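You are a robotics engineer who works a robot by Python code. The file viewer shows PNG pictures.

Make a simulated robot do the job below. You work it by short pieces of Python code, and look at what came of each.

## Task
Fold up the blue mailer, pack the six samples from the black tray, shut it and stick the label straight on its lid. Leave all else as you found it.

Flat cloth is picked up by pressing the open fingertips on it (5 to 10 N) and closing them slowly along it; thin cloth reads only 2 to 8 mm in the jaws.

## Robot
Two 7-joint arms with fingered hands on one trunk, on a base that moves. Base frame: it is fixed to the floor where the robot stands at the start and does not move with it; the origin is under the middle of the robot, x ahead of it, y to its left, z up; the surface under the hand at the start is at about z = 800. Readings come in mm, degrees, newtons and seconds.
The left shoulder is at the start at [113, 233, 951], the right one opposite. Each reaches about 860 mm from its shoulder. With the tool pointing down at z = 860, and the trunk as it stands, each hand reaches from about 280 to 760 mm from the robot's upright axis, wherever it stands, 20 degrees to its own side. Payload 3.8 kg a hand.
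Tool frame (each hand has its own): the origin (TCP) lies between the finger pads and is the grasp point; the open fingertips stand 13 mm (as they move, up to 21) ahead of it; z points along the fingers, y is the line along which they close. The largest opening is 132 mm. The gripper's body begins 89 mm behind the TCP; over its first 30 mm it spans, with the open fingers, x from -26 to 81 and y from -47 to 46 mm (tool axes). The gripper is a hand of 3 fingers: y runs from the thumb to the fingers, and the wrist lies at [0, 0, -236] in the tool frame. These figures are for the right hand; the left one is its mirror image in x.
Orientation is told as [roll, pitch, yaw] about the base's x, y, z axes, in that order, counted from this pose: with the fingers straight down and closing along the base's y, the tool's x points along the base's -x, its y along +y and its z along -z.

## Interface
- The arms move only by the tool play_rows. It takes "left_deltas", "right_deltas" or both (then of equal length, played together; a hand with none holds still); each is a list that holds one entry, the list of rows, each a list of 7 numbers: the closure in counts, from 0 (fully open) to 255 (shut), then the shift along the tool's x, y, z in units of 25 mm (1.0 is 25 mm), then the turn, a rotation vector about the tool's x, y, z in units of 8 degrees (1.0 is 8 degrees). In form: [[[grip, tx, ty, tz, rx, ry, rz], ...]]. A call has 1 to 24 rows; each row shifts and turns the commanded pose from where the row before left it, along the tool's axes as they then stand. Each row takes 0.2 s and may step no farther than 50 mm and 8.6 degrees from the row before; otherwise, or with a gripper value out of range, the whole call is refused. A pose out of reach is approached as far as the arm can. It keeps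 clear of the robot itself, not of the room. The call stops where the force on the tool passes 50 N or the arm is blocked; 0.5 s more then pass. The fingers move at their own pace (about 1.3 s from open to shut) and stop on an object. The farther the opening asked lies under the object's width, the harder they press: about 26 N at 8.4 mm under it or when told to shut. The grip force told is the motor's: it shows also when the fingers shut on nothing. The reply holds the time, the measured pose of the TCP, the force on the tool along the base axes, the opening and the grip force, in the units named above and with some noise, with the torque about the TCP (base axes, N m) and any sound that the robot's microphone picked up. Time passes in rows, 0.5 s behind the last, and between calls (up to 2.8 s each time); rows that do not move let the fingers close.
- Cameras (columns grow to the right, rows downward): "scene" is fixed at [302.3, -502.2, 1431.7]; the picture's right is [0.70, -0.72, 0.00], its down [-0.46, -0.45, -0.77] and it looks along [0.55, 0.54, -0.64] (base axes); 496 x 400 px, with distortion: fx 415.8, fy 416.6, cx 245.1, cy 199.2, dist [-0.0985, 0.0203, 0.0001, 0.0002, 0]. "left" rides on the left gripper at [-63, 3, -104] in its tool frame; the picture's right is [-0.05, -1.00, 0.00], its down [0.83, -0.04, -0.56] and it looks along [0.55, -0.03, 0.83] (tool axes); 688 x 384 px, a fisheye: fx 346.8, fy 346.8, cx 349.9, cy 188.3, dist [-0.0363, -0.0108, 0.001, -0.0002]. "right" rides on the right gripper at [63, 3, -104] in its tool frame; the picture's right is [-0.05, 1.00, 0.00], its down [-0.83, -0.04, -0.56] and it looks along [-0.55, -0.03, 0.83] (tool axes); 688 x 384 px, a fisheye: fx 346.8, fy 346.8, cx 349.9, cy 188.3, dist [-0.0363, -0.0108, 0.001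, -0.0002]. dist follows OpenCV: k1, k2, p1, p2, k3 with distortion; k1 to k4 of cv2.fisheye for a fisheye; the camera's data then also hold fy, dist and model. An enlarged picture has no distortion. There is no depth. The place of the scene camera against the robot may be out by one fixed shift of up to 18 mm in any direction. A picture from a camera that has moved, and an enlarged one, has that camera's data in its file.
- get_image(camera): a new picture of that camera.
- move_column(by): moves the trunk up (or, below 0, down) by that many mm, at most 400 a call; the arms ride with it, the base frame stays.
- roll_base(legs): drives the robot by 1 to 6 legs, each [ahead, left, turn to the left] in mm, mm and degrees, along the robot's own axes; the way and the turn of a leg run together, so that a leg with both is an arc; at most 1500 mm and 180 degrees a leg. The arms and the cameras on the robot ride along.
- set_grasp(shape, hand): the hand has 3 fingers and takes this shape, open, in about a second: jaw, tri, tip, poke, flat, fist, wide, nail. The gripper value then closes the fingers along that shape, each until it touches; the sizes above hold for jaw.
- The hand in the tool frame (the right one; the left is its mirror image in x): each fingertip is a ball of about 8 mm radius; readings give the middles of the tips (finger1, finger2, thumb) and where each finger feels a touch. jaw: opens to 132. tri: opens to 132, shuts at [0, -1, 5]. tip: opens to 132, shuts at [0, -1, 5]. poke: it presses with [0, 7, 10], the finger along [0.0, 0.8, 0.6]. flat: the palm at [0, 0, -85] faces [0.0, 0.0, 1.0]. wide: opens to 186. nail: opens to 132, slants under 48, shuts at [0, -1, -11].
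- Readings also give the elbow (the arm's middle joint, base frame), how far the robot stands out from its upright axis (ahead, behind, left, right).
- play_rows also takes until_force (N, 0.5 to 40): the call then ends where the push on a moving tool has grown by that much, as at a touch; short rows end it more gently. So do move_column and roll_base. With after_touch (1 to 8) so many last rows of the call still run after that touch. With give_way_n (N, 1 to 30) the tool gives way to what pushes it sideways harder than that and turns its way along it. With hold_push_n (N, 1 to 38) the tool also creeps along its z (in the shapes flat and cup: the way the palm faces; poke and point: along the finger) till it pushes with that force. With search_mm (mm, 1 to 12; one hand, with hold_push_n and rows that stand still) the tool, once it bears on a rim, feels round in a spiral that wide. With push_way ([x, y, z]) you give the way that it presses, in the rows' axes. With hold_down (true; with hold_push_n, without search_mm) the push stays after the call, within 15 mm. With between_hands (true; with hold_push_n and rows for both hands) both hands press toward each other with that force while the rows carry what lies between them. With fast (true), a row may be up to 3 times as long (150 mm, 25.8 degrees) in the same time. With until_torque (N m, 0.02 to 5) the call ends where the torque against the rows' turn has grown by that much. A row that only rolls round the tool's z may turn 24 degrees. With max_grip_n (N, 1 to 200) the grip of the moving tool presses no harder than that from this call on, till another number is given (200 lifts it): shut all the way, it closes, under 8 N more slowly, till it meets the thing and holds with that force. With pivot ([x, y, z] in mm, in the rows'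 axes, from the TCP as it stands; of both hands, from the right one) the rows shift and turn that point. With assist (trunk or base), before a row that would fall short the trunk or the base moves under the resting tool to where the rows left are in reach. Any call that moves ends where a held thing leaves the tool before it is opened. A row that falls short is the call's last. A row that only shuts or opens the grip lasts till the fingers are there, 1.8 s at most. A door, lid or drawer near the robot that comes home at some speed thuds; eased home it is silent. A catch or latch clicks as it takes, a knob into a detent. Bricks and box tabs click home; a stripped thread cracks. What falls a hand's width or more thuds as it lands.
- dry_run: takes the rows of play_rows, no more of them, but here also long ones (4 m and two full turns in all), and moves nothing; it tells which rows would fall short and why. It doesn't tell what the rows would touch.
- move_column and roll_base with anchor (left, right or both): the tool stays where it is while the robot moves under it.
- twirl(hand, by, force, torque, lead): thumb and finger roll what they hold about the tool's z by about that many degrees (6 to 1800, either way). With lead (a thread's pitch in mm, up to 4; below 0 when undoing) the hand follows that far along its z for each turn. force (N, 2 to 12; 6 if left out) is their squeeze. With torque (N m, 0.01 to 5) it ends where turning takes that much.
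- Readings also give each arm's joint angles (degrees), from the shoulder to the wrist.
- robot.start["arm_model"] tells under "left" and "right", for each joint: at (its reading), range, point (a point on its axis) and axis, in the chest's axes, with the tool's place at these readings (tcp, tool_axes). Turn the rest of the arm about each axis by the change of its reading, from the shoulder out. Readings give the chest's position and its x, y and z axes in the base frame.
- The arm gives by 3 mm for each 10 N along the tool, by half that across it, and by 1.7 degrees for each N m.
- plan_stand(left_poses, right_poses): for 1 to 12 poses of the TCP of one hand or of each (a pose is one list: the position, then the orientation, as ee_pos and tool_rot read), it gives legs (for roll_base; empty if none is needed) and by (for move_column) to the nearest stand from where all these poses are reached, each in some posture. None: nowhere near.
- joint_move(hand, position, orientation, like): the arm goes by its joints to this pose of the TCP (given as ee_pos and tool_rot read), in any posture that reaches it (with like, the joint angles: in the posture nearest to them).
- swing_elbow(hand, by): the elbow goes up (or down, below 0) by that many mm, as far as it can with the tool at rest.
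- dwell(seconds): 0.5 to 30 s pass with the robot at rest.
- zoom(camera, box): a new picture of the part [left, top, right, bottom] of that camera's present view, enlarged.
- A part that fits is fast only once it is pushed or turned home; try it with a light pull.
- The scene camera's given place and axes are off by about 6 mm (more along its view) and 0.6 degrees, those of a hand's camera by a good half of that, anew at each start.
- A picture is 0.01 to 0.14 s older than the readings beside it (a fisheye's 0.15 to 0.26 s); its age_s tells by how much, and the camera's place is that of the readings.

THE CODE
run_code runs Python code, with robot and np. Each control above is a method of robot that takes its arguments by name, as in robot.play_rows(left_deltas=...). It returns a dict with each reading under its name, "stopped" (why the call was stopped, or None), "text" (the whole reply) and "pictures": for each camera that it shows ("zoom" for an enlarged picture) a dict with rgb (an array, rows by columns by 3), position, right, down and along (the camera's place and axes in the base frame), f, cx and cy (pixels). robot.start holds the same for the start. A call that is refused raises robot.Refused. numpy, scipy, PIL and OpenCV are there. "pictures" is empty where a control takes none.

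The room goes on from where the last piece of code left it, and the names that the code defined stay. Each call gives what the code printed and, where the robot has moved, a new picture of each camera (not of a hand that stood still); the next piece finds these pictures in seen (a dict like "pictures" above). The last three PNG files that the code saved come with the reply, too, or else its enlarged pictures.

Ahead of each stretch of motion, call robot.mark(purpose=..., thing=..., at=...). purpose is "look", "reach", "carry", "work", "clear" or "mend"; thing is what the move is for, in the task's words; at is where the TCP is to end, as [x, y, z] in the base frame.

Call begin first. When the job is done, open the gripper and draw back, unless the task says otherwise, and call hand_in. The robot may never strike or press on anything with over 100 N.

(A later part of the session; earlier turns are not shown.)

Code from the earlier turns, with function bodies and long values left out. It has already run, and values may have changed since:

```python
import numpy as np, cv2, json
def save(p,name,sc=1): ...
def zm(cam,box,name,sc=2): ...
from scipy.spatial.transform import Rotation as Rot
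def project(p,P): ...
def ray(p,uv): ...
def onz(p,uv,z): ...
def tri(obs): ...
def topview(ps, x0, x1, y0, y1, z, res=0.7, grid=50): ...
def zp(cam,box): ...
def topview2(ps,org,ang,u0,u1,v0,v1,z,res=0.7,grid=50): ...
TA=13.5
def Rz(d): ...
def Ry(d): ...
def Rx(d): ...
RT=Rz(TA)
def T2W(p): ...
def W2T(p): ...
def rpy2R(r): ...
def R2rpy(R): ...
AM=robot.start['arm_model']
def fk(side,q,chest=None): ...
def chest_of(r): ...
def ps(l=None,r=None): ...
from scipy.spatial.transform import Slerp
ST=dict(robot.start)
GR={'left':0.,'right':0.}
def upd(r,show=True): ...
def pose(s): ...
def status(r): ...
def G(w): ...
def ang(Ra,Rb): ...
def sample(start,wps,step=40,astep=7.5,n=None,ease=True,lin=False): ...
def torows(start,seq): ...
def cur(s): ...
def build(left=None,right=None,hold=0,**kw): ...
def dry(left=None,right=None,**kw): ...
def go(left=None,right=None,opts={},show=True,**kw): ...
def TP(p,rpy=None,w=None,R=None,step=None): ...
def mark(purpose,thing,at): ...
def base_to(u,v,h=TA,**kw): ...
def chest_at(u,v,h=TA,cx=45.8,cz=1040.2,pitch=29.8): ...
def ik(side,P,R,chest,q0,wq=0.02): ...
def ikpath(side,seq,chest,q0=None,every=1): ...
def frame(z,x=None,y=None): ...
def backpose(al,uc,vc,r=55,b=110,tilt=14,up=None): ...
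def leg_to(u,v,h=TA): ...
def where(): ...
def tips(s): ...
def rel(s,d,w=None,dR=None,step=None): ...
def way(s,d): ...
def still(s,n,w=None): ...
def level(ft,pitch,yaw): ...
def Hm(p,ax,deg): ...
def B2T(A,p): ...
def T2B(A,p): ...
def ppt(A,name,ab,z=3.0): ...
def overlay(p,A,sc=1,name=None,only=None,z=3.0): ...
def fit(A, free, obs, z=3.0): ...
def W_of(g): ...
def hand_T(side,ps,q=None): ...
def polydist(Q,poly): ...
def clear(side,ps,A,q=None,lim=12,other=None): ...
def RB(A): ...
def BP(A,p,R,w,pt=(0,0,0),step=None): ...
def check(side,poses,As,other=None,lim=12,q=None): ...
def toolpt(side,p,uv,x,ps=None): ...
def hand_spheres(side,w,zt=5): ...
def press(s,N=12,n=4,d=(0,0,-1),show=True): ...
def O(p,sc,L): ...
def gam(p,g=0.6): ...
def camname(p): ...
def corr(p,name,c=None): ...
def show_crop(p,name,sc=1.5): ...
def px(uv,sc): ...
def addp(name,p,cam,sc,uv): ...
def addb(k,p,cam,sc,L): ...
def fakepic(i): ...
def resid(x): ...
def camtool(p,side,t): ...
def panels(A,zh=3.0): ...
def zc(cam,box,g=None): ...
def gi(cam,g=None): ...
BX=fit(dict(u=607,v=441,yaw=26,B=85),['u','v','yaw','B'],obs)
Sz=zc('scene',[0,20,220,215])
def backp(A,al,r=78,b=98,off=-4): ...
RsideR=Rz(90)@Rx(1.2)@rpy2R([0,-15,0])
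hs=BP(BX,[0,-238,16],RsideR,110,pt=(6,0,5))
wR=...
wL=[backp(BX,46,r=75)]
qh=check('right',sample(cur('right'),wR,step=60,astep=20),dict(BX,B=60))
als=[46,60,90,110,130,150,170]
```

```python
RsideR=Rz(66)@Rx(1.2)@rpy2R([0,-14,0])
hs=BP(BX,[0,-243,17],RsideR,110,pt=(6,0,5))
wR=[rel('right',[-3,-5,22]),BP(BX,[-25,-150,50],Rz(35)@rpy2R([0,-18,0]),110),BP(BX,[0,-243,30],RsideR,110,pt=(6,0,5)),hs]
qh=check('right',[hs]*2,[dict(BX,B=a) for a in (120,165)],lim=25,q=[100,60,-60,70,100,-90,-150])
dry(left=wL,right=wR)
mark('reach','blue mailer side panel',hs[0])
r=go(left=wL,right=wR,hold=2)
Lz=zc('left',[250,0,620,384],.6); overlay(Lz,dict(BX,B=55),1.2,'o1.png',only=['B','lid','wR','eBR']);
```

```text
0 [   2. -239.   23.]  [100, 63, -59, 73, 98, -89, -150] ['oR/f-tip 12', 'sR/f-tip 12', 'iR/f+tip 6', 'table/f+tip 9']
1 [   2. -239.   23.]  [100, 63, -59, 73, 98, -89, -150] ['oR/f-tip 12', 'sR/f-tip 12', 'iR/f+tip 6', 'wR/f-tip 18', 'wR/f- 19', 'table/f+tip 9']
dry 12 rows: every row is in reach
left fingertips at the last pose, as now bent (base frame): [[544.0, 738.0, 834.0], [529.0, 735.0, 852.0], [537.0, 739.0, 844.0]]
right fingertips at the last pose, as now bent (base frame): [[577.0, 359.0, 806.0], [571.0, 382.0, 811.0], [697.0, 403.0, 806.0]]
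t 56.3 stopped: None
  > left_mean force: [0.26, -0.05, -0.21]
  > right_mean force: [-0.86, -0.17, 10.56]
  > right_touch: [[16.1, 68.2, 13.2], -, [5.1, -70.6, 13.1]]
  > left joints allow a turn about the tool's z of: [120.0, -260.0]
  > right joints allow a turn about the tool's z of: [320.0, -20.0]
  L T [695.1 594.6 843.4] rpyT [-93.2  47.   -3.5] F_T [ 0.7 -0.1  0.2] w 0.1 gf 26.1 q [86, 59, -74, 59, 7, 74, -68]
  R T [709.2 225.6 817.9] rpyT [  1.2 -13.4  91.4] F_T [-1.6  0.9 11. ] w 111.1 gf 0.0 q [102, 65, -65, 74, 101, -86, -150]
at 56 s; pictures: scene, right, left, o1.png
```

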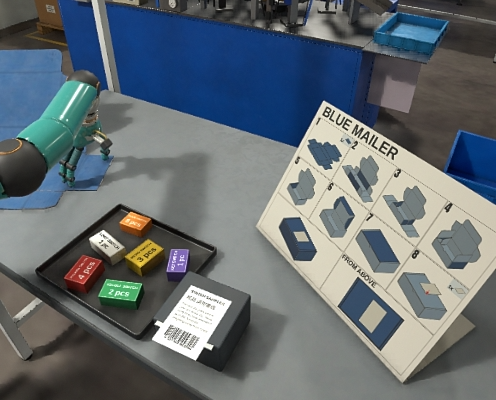

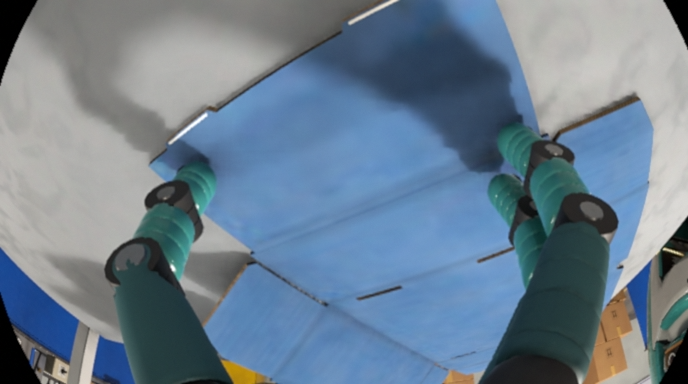

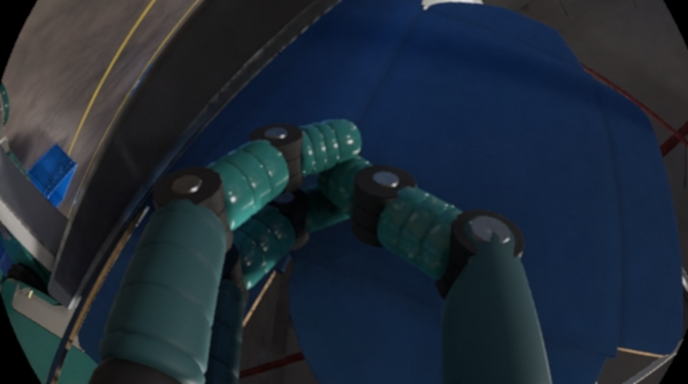

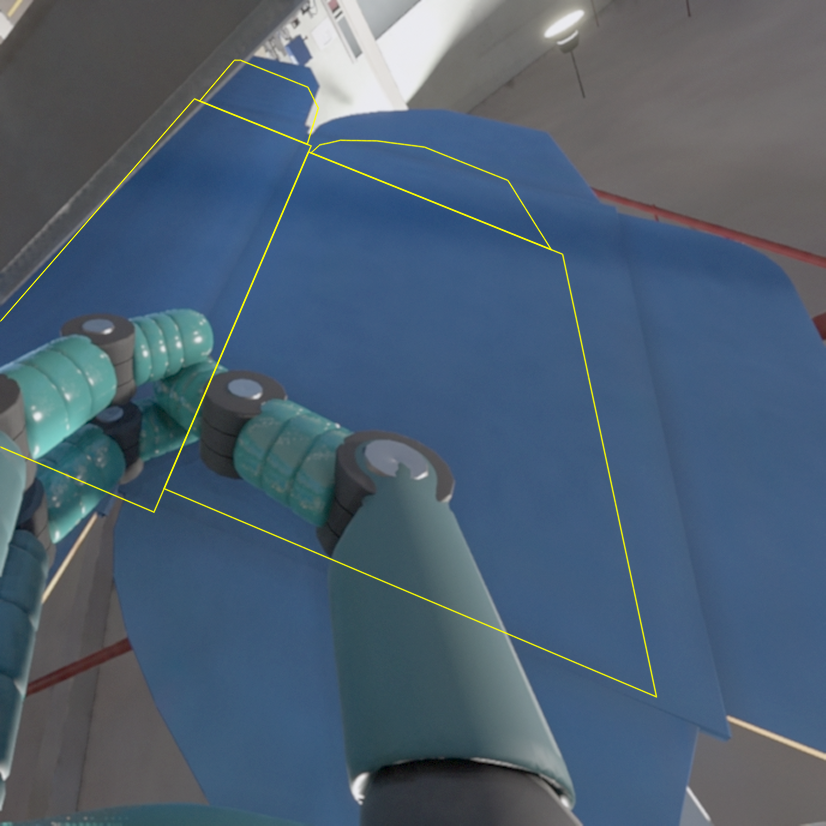

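```python
def cur(s):
    P,R=pose(s); F=R.T@np.array(ST[s+'_contact_force'])
    if np.linalg.norm(F)>3: P=P-R@(F*np.array([.15,.15,.3]))
    return (P,R,GR[s])
Rz3=zc('right',[150,180,500,384]); overlay(Rz3,dict(BX,B=46),1.4,'o1.png')
Sz=zc('scene',[0,20,220,215]); overlay(Sz,dict(BX,B=46),2,'o2.png');
```

```text
at 56 s; pictures: o1.png, o2.png
```

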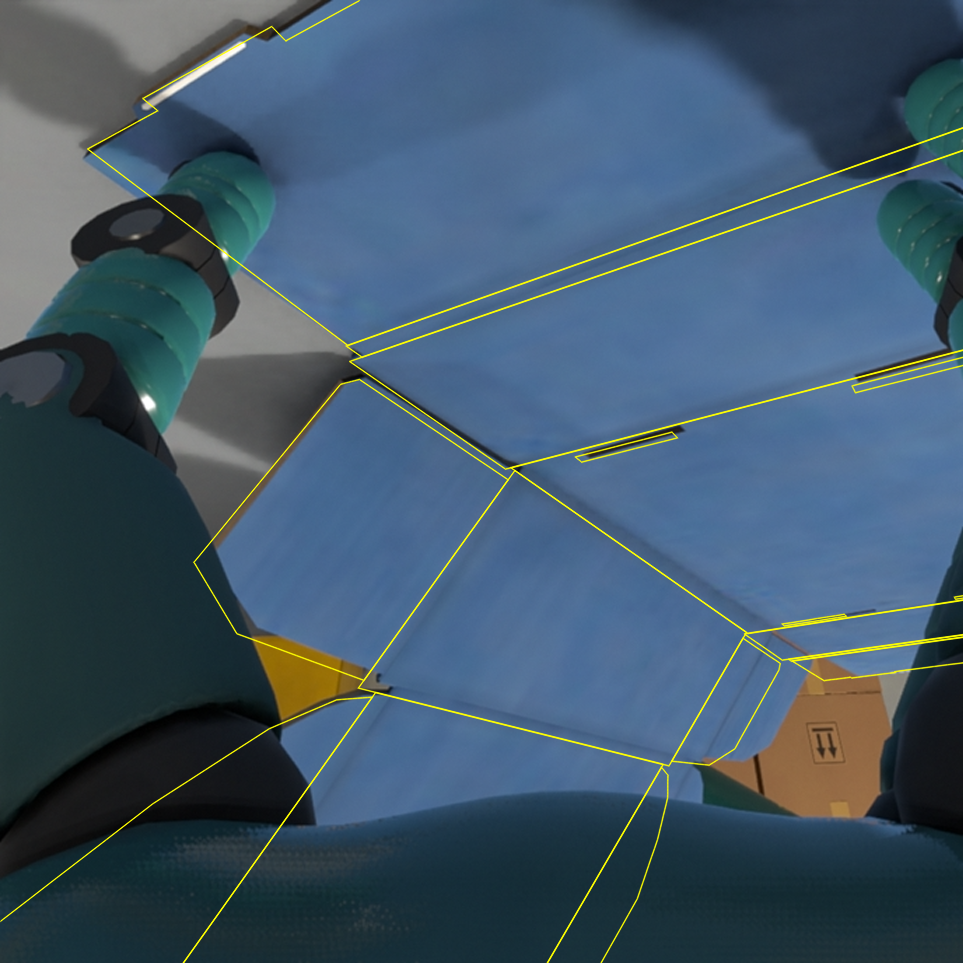

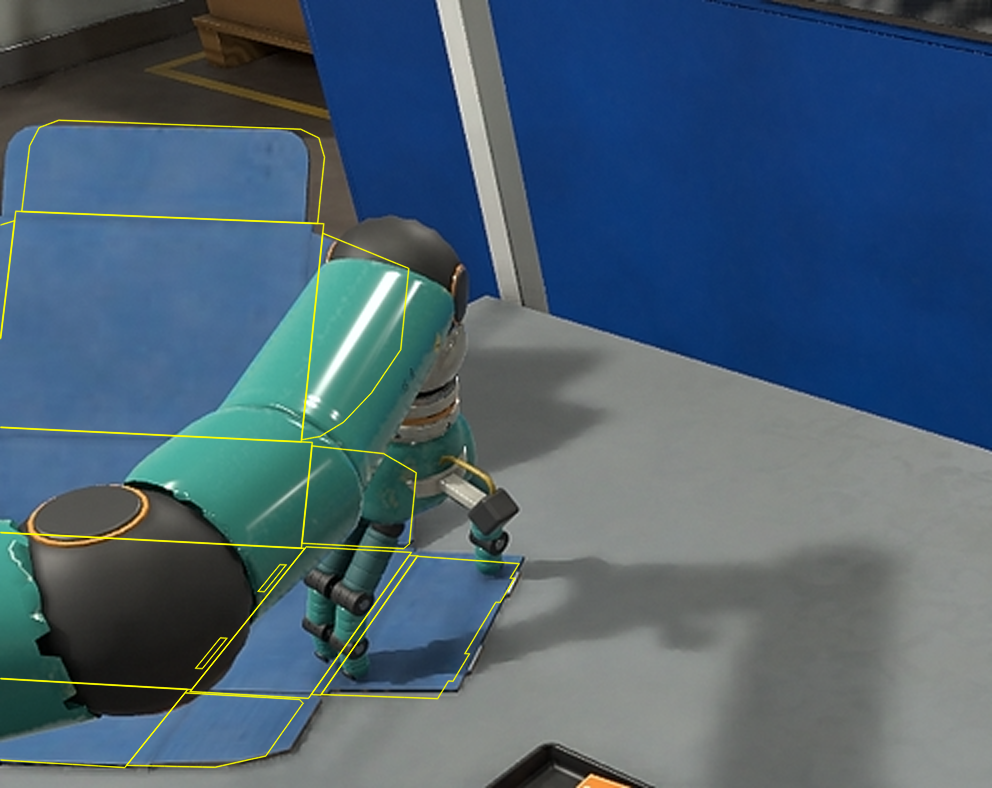

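```python
obs=O(Rz3,1.4,[('iR',(76,-279),(85,157)),('base',(82,-123),(514,468)),('base',(59.6,-118.5),(588,455)),('base',(26.8,-118.5),(683,428)),('base',(-26.8,-118.5),(857,378)),('B',(154,-122),(379,685)),('B',(156,120),(700,765)),('base',(26.8,118.5),(875,611))])
obs+=O(Sz,2,[('iR',(-76,-279),(458,688)),('iR',(76,-279),(523,557)),('eFR',(-138.5,-198.7),(290,749)),('lid',(315,-114),(312,224))])
BX=fit(dict(BX,B=46),['u','v','yaw','B'],obs)
print(T2B(BX,tips('left')).round(1),T2B(BX,tips('right')).round(1))
mark('work','blue mailer back wall',backp(BX,155)[0])
r=press('right',30,4,show=False)
w=[backp(BX,a) for a in (55,68,80,92,105,118,130,143,155)]
dry(left=w)
r=go(left=w,opts=dict(until_force=10),hold=4)
```

```text
{'u': 597.2, 'v': 434.0, 'yaw': 29.3, 'B': 46.0} res [3.8 0.5 1.7 1.7 0.4 1.6 1.4 1.4 2.6 0.8 2.9 2.2]
[[167.6  85.6  32.7]
 [155.1  95.   51. ]
 [164.   91.4  42.9]] [[ -66.2 -216.6   11. ]
 [ -54.4 -195.8   16.5]
 [  52.8 -264.9   12. ]]
dry 17 rows: every row is in reach
left fingertips at the last pose, as now bent (base frame): [[440.0, 633.0, 857.0], [422.0, 641.0, 843.0], [430.0, 638.0, 852.0]]
t 64.5 stopped: stopped in row 16 (left hand): the force on the tool changed by as much as was asked; the commanded pose now lies on the row's line, as far along as the tool got
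  > right_touch: [[16.2, 68.0, 13.1], -, [5.2, -70.2, 13.3]]
  > left joints allow a turn about the tool's z of: [80.0, -340.0]
  > stopped in row 16 (left hand): the force on the tool changed by as much as was asked; the commanded pose now lies on the row's line, as far along as the tool got
  L T [581.7 529.2 871.6] rpyT [-47.6 -33.7 -26. ] F_T [-0.1  1.5  3.4] w 0.1 gf 26.5 q [100, 80, -76, 112, -43, 38, -103]
  R T [709.  226.  817.6] rpyT [  1.3 -13.3  92. ] F_T [-2.2 -1.4 29.1] w 110.5 gf 0.0 q [102, 64, -64, 73, 100, -86, -150]
at 65 s; pictures: scene, left
```

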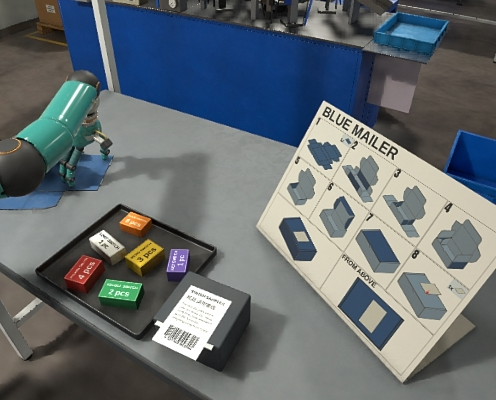

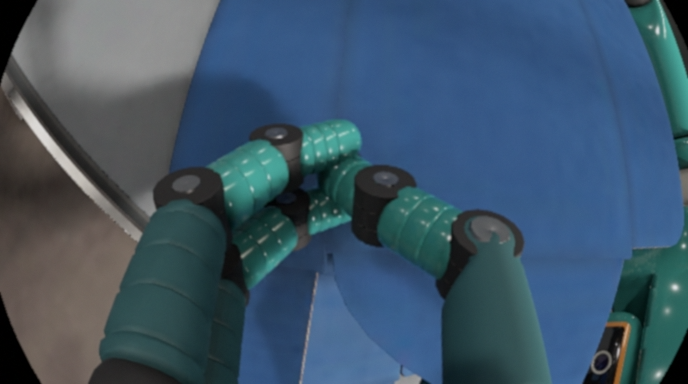

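```python
print(T2B(BX,tips('left')).round(1))
Rz3=zc('right',[250,150,600,384],.8); overlay(Rz3,dict(BX,B=138),1.4,'o1.png'); save(Rz3,'a1.png',1.4)
Lz=zc('left',[150,100,520,384],.8); save(Lz,'a2.png',1.3)
```

```text
[[39.1 80.2 74.2]
 [26.2 97.1 63.7]
 [32.6 90.1 70.9]]
at 65 s; pictures: o1.png, a1.png, a2.png
```

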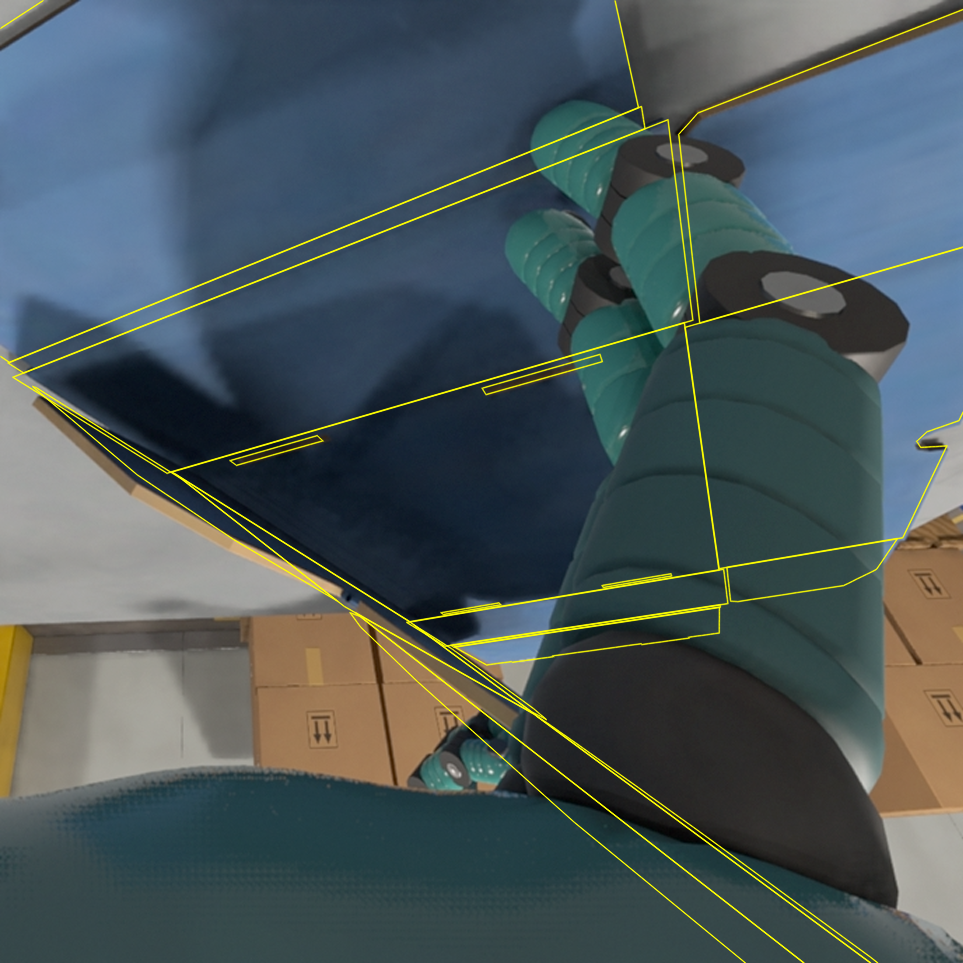

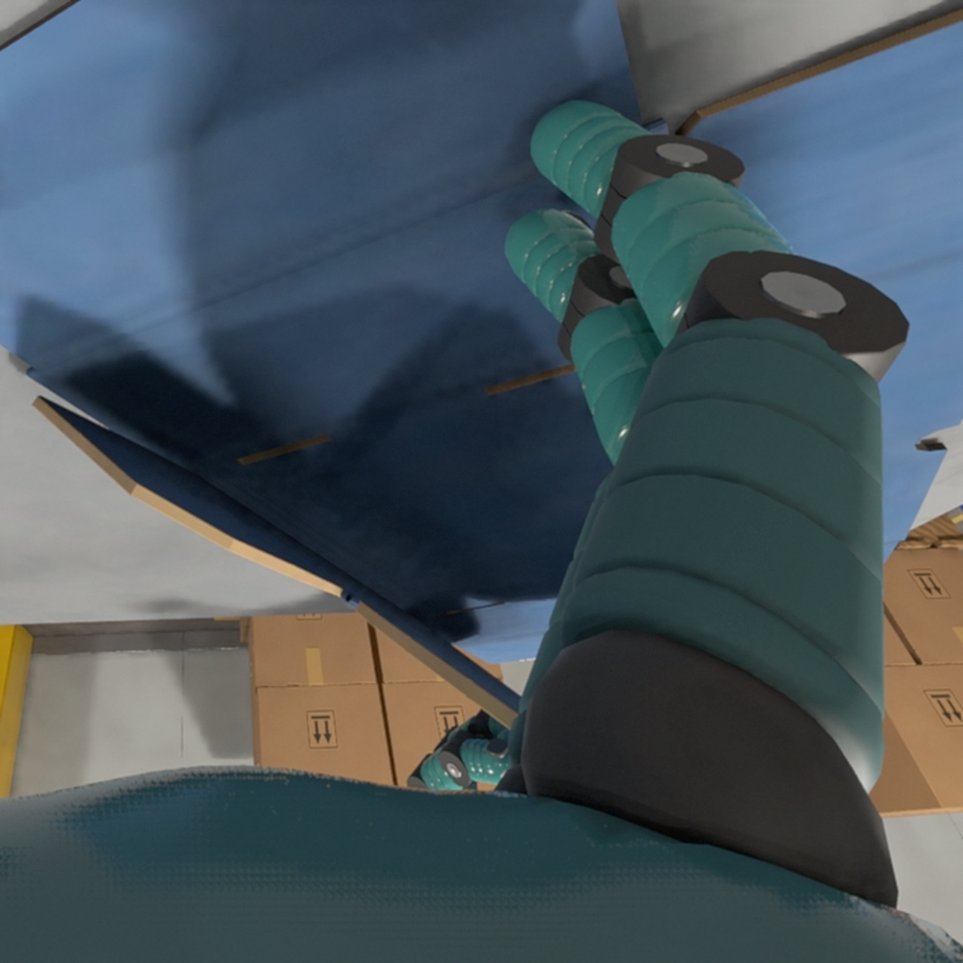

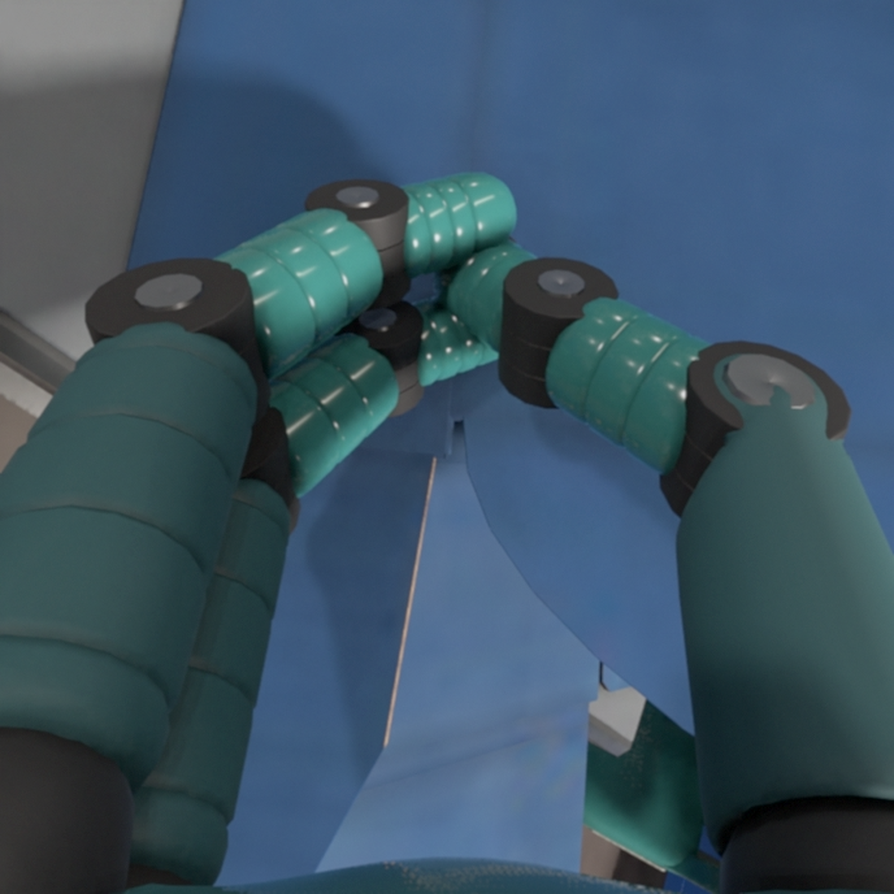

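```python
for a in (138,145,152): print(a,clear('right',pose('right')+(GR['right'],),dict(BX,B=a),ST['right_joint angles'],lim=40))
Sz=zc('scene',[0,90,150,220]); overlay(Sz,dict(BX,B=138),2,'o2.png');
Rz4=zc('right',[400,250,688,384],.8); overlay(Rz4,dict(BX,B=138),1.3,'o1.png');
```

```text
138 ['eFR/f+tip 21', 'eFR/f+ 35', 'oR/f-tip 5', 'oR/f- 27', 'sR/f+tip 5', 'sR/f+ 26', 'iR/thtip -0', 'iR/f+ 22', 'wR/f- 31', 'table/thtip 3']
145 ['eFR/f+tip 21', 'eFR/f+ 35', 'oR/f-tip 5', 'oR/f- 27', 'sR/f+tip 5', 'sR/f+ 26', 'iR/thtip -0', 'iR/f+ 22', 'wR/f- 24', 'table/thtip 3']
152 ['eFR/f+tip 21', 'eFR/f+ 35', 'oR/f-tip 5', 'oR/f- 27', 'sR/f+tip 5', 'sR/f+ 26', 'iR/thtip -0', 'iR/f+ 22', 'wR/f-tip 37', 'wR/f- 18', 'table/thtip 3']
at 65 s; pictures: o2.png, o1.png
```

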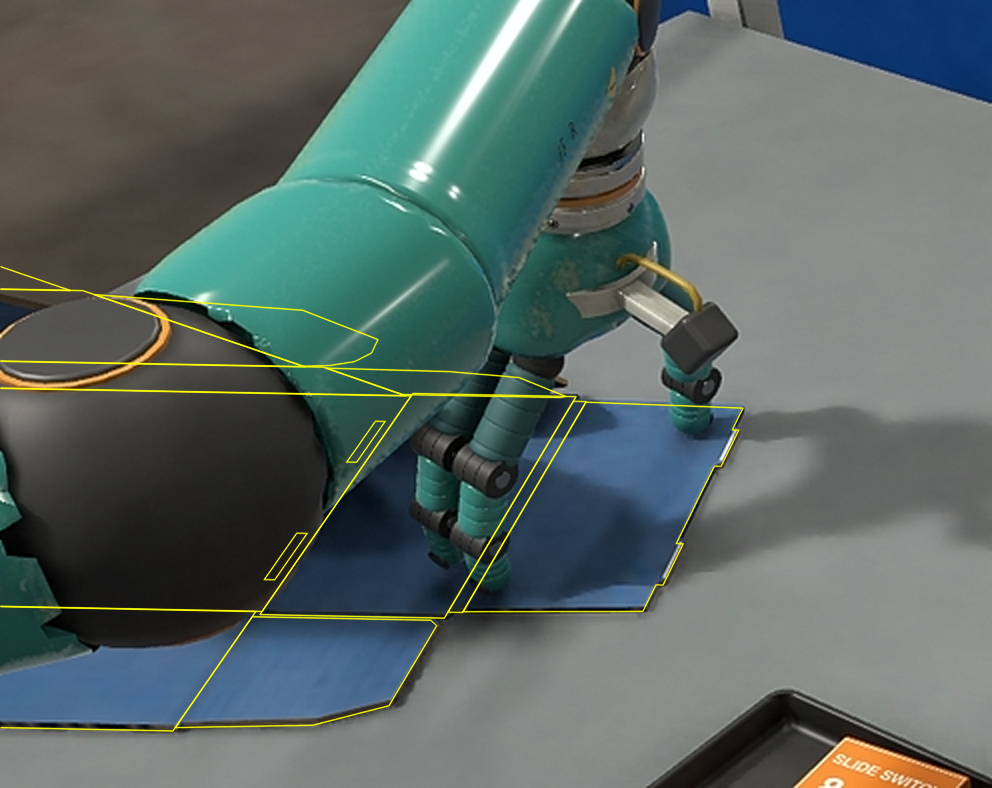

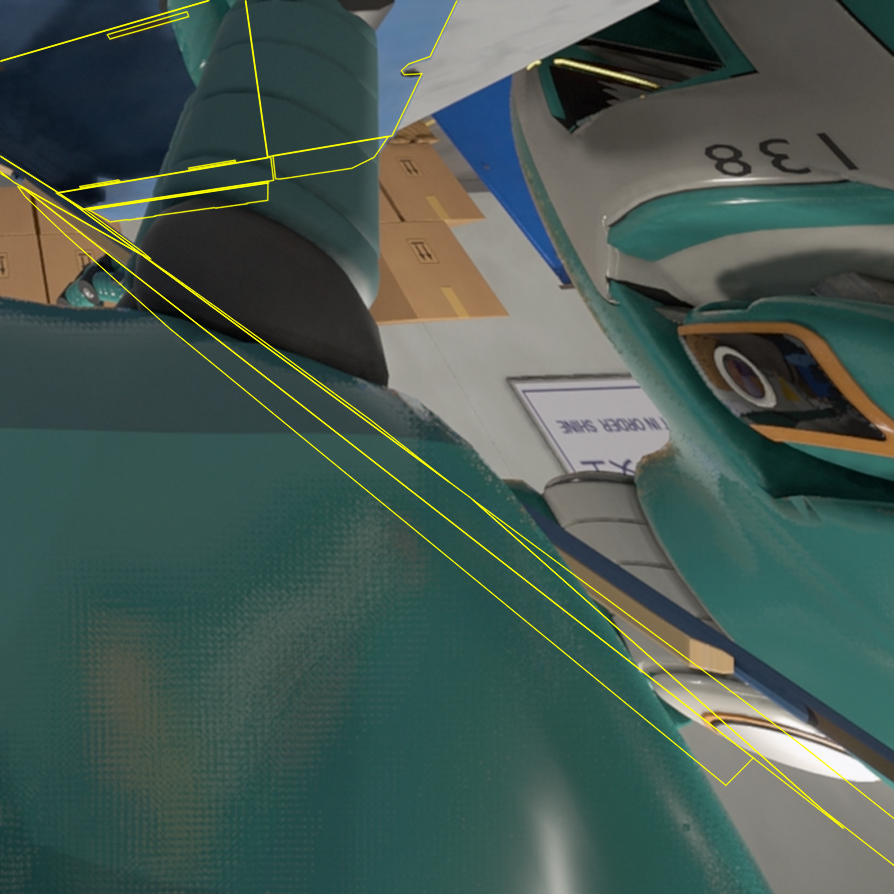

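```python
for i in range(3):
    r=upd(robot.dwell(seconds=2.5),False); print(r['clock'],[l for l in r['text'].split('\n') if 'left_mean' in l or 'left_contact' in l or 'left_ee' in l])
```

```text
67.0 ['left_ee_pos: [442.3, 650.4, 871.6]', 'left_contact_force: [0.6, 2.0, 3.3]', 'left_mean force: [0.43, 1.69, 2.98]']
69.5 ['left_ee_pos: [442.3, 650.4, 871.6]', 'left_contact_force: [0.3, 1.6, 2.8]', 'left_mean force: [0.47, 1.77, 3.14]']
72.0 ['left_ee_pos: [442.3, 650.4, 871.5]', 'left_contact_force: [0.3, 1.4, 3.2]', 'left_mean force: [0.28, 1.74, 2.65]']
at 72 s; pictures: scene
```

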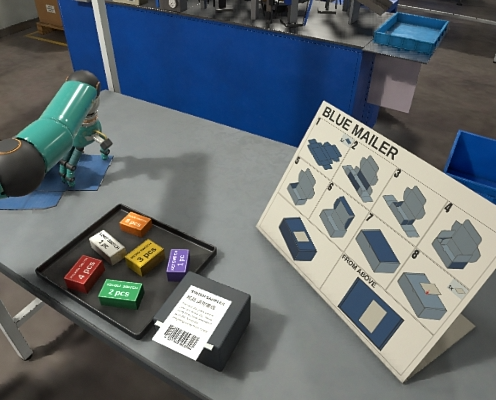

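```python
mark('clear','blue mailer back wall',backp(BX,52)[0])
r=go(left=[backp(BX,a) for a in (120,100,80,65,52)],hold=3)
Rz3=zc('right',[150,180,500,384],.8); overlay(Rz3,dict(BX,B=70),1.4,'o1.png');
```

```text
t 76.2 stopped: None
  > left_mean force: [-0.01, 0.02, -0.15]
  > right_mean force: [-1.75, -3.1, 30.75]
  > right_touch: [[16.2, 68.0, 13.6], -, [4.9, -70.7, 12.4]]
  > left joints allow a turn about the tool's z of: [130.0, -270.0]
  L T [678.4 588.3 854.8] rpyT [-89.3  41.2   2. ] F_T [0.3 0.2 0.5] w 0.1 gf 26.1 q [82, 65, -70, 72, 5, 64, -73]
  R T [708.6 227.6 818.4] rpyT [  1.3 -13.1  91.8] F_T [-2.  -2.8 31. ] w 110.5 gf 0.1 q [102, 64, -65, 73, 100, -86, -150]
at 76 s; pictures: scene, left, o1.png
```

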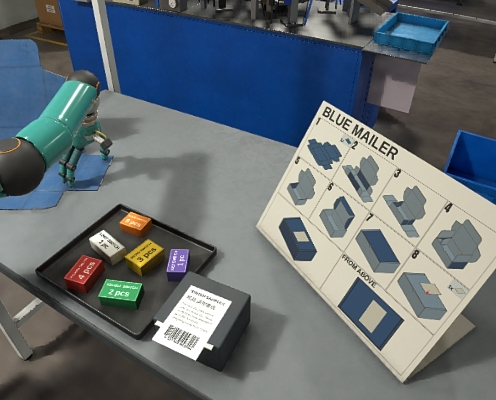

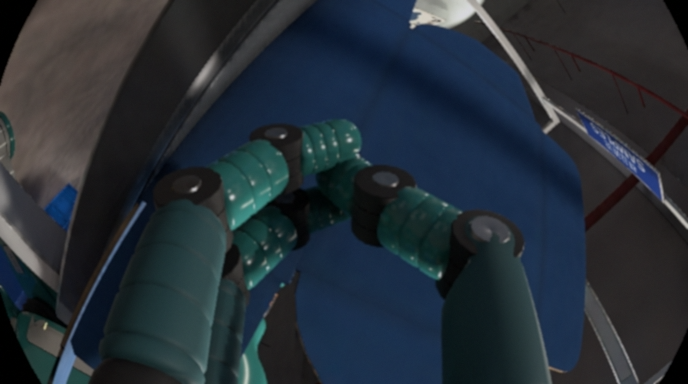

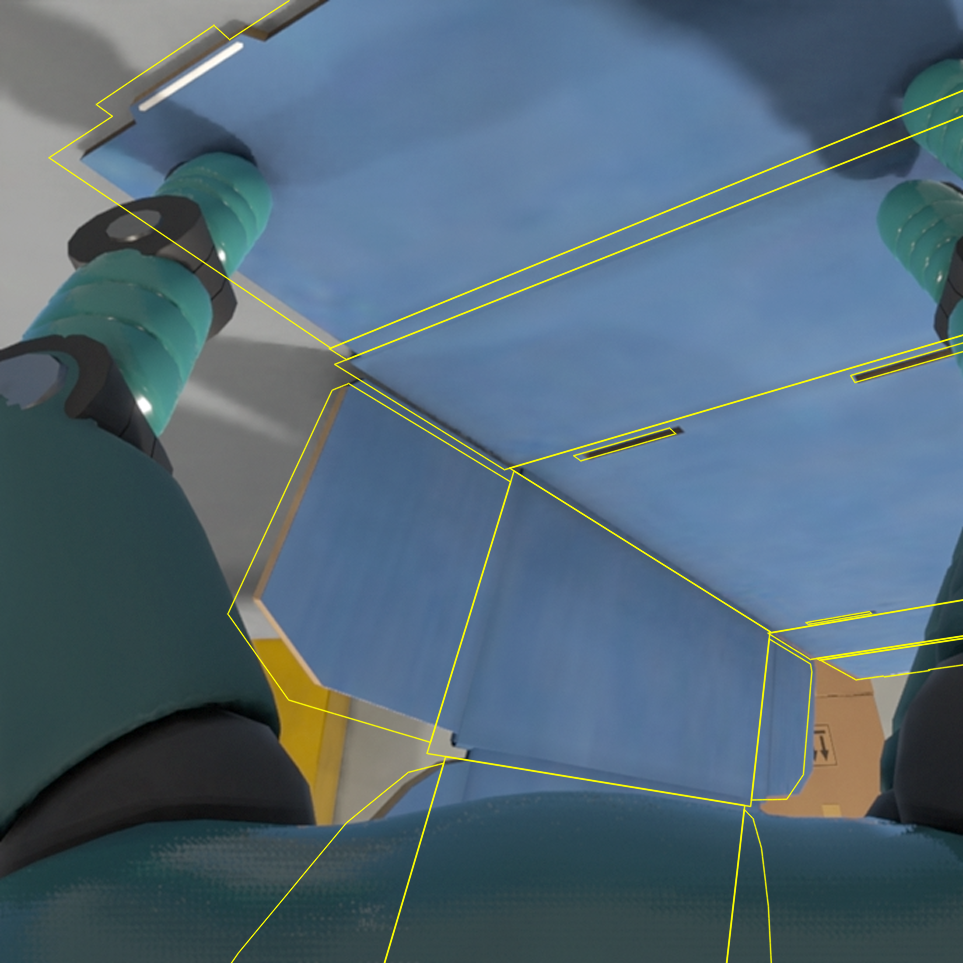

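```python
obs=O(Rz3,1.4,[('iR',(76,-279),(83,157)),('base',(82,-123),(519,470)),('base',(59.6,-118.5),(585,456)),('base',(26.8,-118.5),(681,429)),('base',(-26.8,-118.5),(855,379)),('B',(154,-122),(455,733)),('eBR',(138.5,-198.7),(261,598)),('eBR',(151,-174),(322,684)),('base',(26.8,118.5),(873,612))])
A=fit(dict(BX,B=72),['u','v','yaw','B','eBR'],obs)
BX.update(u=(BX['u']+A['u'])/2,v=(BX['v']+A['v'])/2,yaw=(BX['yaw']+A['yaw'])/2,B=A['B'])
d=470; stand=(BX['u']-d*np.cos(np.radians(BX['yaw'])),BX['v']-d*np.sin(np.radians(BX['yaw'])),TA+BX['yaw']); print(stand,BX)
ch_new=chest_at(*stand,cx=45,cz=1043); chest_real=chest_of
def with_chest(ch):
    global chest_of
    chest_of=(lambda r:ch) if ch is not None else chest_real
RholdB=Rz(75)@Rx(1.5)@rpy2R([0,-22,0])
holdR=BP(BX,[26,-50,11],RholdB,60,pt=(6,0,5))
RnL=rpy2R([0,0,90])
def frontp(A,al,r,b=55,off=0,R=RnL,pt=(0,28,-5),w=40):
    a_=np.radians(al); d=np.array([-np.cos(a_),0,np.sin(a_)]); n=np.array([np.sin(a_),0,np.cos(a_)])
    return BP(A,np.array([-81,b,3])+r*d-(11+off)*n,R,w,pt=pt)
with_chest(ch_new)
qh=check('right',[holdR]*2,[dict(BX,F=a) for a in (90,140)],q=[105,50,-65,110,80,-85,-90],lim=20)
als=[20,45,90,120,140]
ql=check('left',[frontp(BX,a,66) for a in als],[dict(BX,F=a) for a in als],q=[110,70,-60,130,-60,100,-120],other=hand_T('right',holdR,qh))
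with_chest(None)
```

```text
{'u': 594.5, 'v': 435.3, 'yaw': 28.7, 'B': 72.8, 'eBR': 0.4} res [1.6 0.2 1.  1.  2.6 2.7 3.2 3.6 0.6]
(np.float64(184.778737644484), np.float64(206.78947848422155), 42.5) {'u': 595.85, 'v': 434.65, 'yaw': 29.0, 'B': 72.8}
0 [ 27. -46.  18.]  [97, 58, -58, 111, 87, -75, -92] ['base/f+tip -1', 'base/f+ 19', 'B/thtip 11', 'B/th 18', 'table/f+tip 2']
1 [ 27. -46.  18.]  [97, 58, -58, 111, 87, -75, -92] ['base/f+tip -1', 'base/f+ 19', 'F/f-tip 16', 'F/f+ -9', 'B/thtip 11', 'B/th 18', 'table/f+tip 2']
0 [-119.   55.   10.] IK 41/16 [170, 26, -147, 140, -158, 12, -172] ['base/thtip 1', 'F/thtip -9', 'F/f+ -8', 'table/f+tip -3']
1 [-107.   55.   37.] IK 53/20 [170, 32, -147, 140, -161, 11, -172] ['F/f+tip -4', 'F/f- -9']
2 [-64.  55.  64.] IK 67/25 [170, 37, -147, 133, -164, 3, -172] ['F/f+tip -0', 'F/f- 0']
3 [-30.  55.  61.] IK 68/27 [170, 37, -147, 129, -164, 3, -172] ['F/f+tip -5', 'F/f+ 6']
4 [-10.  55.  49.] IK 68/28 [169, 36, -147, 128, -164, 5, -172] ['F/f+tip -8', 'F/f- 9']
at 76 s; pictures: none, as the robot has not moved
```

```python
rng=np.random.default_rng(0)
def iks(side,ps,n=25):
    lo,hi=np.array(AM[side]['range']).T; out=[]
    for i in range(n):
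        q0=rng.uniform(lo,hi); q0[:4]=np.array([105,60,-65,110])+rng.normal(0,15,4)
        q,e,ea=ik(side,ps[0],ps[1],chest_of(ST),q0,wq=0.005)
        if e<1 and ea<1 and not any(np.abs(q[4:]-o[4:]).max()<40 for o in out): out.append(q)
    return [o.round().astype(int).tolist() for o in out]
with_chest(ch_new)
for yaw in (90,-90,45,0):
    for al in (10,140): print(yaw,al,iks('left',frontp(BX,al,66,R=rpy2R([0,0,yaw])),12))
with_chest(None)
```

```text
90 10 [[110, 50, -73, 130, -92, 89, 104], [90, 40, -51, 130, 80, -112, -78]]
90 140 [[111, 50, -66, 108, 92, -96, -97], [151, 49, -118, 108, -61, 59, 73], [97, 40, -45, 108, -99, 114, 82]]
-90 10 [[154, 43, -118, 139, 98, -46, 114], [142, 48, -106, 140, -86, 59, -64], [102, 45, -65, 139, 86, -99, 116]]
-90 140 [[122, 54, -78, 120, 98, -86, 93], [130, 55, -87, 120, -78, 79, -89]]
45 10 [[142, 46, -107, 129, -81, 59, 60], [146, 45, -112, 129, 101, -55, -121], [105, 44, -67, 129, 86, -96, -118]]
45 140 [[104, 42, -54, 108, -94, 107, 41], [140, 50, -101, 108, 109, -70, -144], [154, 45, -120, 108, -59, 57, 29]]
0 10 [[139, 45, -103, 131, -83, 62, 21], [109, 43, -71, 131, 87, -93, -158]]
0 140 [[152, 45, -116, 111, 118, -58, 170], [107, 43, -59, 111, -91, 102, 0], [157, 43, -122, 111, -57, 54, -14]]
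at 76 s; pictures: none, as the robot has not moved
```

```python
RholdB=Rz(88)@Rx(2.5)@rpy2R([0,-22,0])
P,R=pose('left'); Rt=RT@rpy2R([0,0,90]); sl=Slerp([0,1],Rot.from_matrix([R,Rt]))
def PW(pT,R,w): return (T2W(pT),R,G(w))
wL=[PW(B2T(BX,[170,215,70]),sl(.1).as_matrix(),20),PW([560,730,930],sl(.5).as_matrix(),80),PW([425,522,930],Rt,132)]
wR=[rel('right',[0,0,45]),PW([640,330,910],RT@Rz(90)@rpy2R([1,-18,0]),80),PW([597,415,900],RT@RholdB,40)]
seq,rows=build(left=wL,right=wR)
check('left',seq['left'][::2],BX,lim=25); check('right',seq['right'][::4],BX,lim=25)
dry(left=wL,right=wR);
```

```text
0 [153. 116.  56.]  [82, 68, -71, 73, 5, 65, -72] []
1 [173. 193.  64.]  [81, 79, -72, 75, 4, 69, -69] []
2 [160. 227.  78.]  [82, 90, -73, 88, 1, 62, -62] []
3 [140. 248. 104.]  [87, 102, -73, 101, -11, 54, -44] []
4 [121. 267. 126.]  [92, 109, -69, 111, -27, 52, -20] []
5 [ 99. 280. 129.]  [95, 112, -64, 119, -44, 55, 4] []
6 [ 54. 265. 129.]  [101, 107, -59, 129, -61, 64, 35] []
7 [-11. 227. 129.]  [114, 89, -61, 136, -70, 78, 70] []
8 [-87. 174. 129.]  [128, 63, -69, 133, -69, 88, 98] []
0 [  -1. -235.   18.]  [102, 64, -65, 73, 100, -86, -150] ['eFR/f+tip 23', 'oR/f-tip 7', 'sR/f+tip 5', 'iR/thtip 1', 'iR/f+ 23', 'table/thtip 4']
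1 [  -2. -230.   74.]  [107, 65, -63, 73, 103, -91, -148] []
2 [  -9. -165.  102.]  [108, 67, -61, 86, 106, -90, -135] []
3 [-12. -92. 109.]  [109, 65, -60, 96, 106, -85, -123] []
4 [ -9. -26. 102.]  [109, 61, -61, 102, 105, -80, -111] []
dry 18 rows: every row is in reach
left fingertips at the last pose, as now bent (base frame): [[286.0, 617.0, 928.0], [294.0, 594.0, 928.0], [291.0, 605.0, 930.0]]
right fingertips at the last pose, as now bent (base frame): [[425.0, 521.0, 886.0], [421.0, 543.0, 895.0], [547.0, 555.0, 885.0]]
at 76 s; pictures: scene
```

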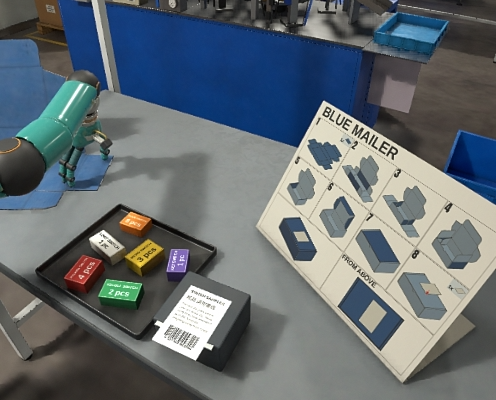

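```python
mark('reach','blue mailer front wall',T2W(B2T(BX,[-150,55,30])))
r=go(left=wL,right=wR)
r=upd(robot.roll_base(legs=[leg_to(*stand)])); where()
r=upd(robot.set_grasp(shape='nail',hand='left'),False); GR['left']=0
print(T2B(BX,W2T(pose('left')[0])).round(),T2B(BX,W2T(pose('right')[0])).round())
```

```text
t 80.4 stopped: None
  > left joints allow a turn about the tool's z of: [280.0, -70.0]
  > right joints allow a turn about the tool's z of: [290.0, -60.0]
  L T [427.1 522.4 929.7] rpyT [ 0.1  0.1 90.2] F_T [ 0.3  0.3 -0.6] w 131.8 gf 0.0 q [129, 56, -68, 130, -68, 91, 104]
  R T [598.6 414.3 892.2] rpyT [  3.2 -21.9  86.1] F_T [ 0.2  0.1 -1.1] w 38.5 gf 0.1 q [108, 60, -61, 103, 104, -80, -109]
t 83.3 stopped: None
  L T [445.3 414.5 929.4] rpyT [1.000e-01 1.000e-01 1.193e+02] F_T [-0.6  0.6  0.9] w 131.9 gf 0.1 q [129, 56, -68, 130, -68, 91, 104]
  R T [647.7 403.5 890.1] rpyT [  3.4 -21.9 115.3] F_T [0.6 0.2 0.1] w 40.3 gf 0.1 q [108, 60, -61, 103, 104, -80, -109]
robot T [187.  205.7] 29.2 chest [ 224.  225. 1045.]
[-142.   56.  129.] [ 30. -52.  91.]
at 84 s; pictures: scene, right, left
```

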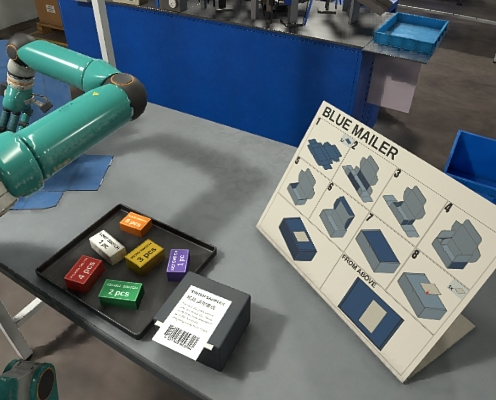

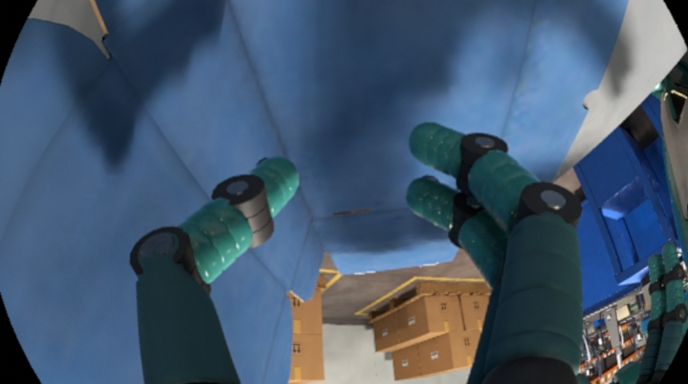

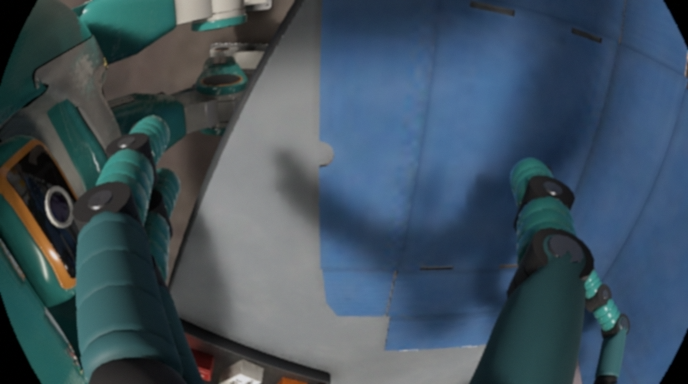

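```python
Lz=zc('left',[290,0,650,360],.8); overlay(Lz,BX,1.4,'o1.png')
Rz3=zc('right',[200,100,500,384],.8); overlay(Rz3,BX,1.2,'o2.png');
```

```text
at 84 s; pictures: o1.png, o2.png
```

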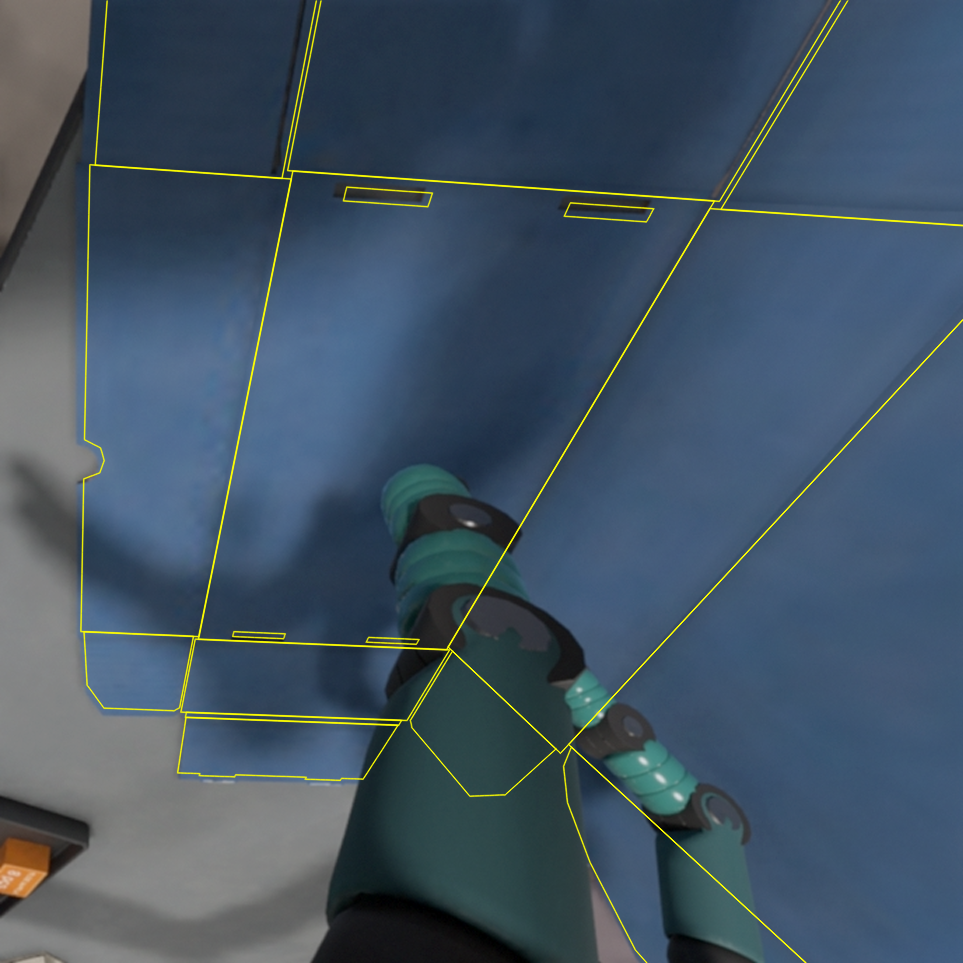

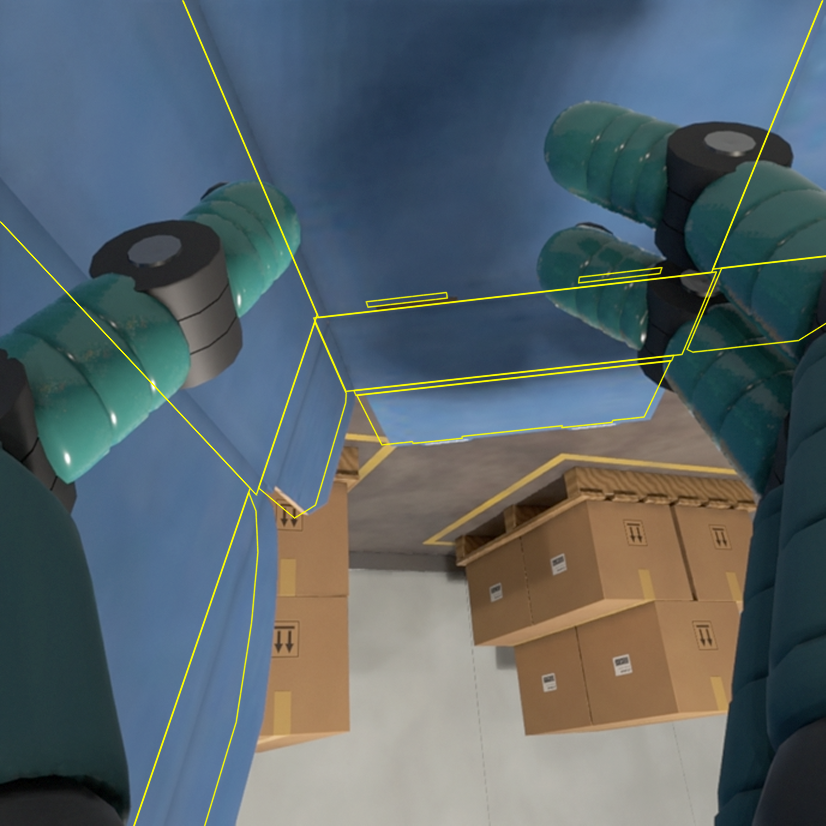

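```python
def shiftB(A,da,db,dyaw=0):
    p=B2T(A,[da,db,0]); return dict(A,u=p[0],v=p[1],yaw=A['yaw']+dyaw)
BX=shiftB(BX,-3.5,0,0.3)
RholdB=Rz(88)@Rx(3.5)@rpy2R([0,-22,0])
hR=[BP(BX,[28,-50,14],RholdB,40,pt=(6,0,5))]
RnL=Ry(-5)@rpy2R([0,0,90])
hL=[BP(BX,[-144,55,16],RnL,40)]
mark('reach','blue mailer front wall',hL[0][0])
r=go(left=hL,right=hR,step=30,hold=2)
print(r['left_fingertips'],T2B(BX,tips('left')).round(1),T2B(BX,tips('right')).round(1))
Lz=zc('left',[200,60,480,300],.8); overlay(Lz,BX,1.4,'o1.png');
```

```text
t 86.7 stopped: None
  > left_mean force: [0.1, 0.04, -0.13]
  > right_mean force: [-0.31, -0.14, 0.58]
  > left joints allow a turn about the tool's z of: [280.0, -50.0]
  > right joints allow a turn about the tool's z of: [320.0, -60.0]
  L T [441.6 409.  817.9] rpyT [ -5.2   0.2 119.5] F_T [ 0.1 -0.2 -0.3] w 38.7 gf 0.1 q [120, 51, -80, 139, -92, 84, 115]
  R T [640.8 407.6 820.8] rpyT [  3.9 -21.9 115.8] F_T [-1.  -0.2  0.3] w 40.9 gf 0.0 q [102, 58, -64, 104, 97, -74, -110]
[[-11.5, 26.5, -11.7], [11.9, 25.9, -11.0], [0.0, -29.1, -12.2]] [[-171.1   64.6   26.4]
 [-170.3   41.2   25.8]
 [-115.7   53.3   32. ]] [[  0.5 -53.9  11.9]
 [  1.9 -31.   21.3]
 [ 57.8 -44.8  15.1]]
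at 87 s; pictures: scene, right, left, o1.png
```

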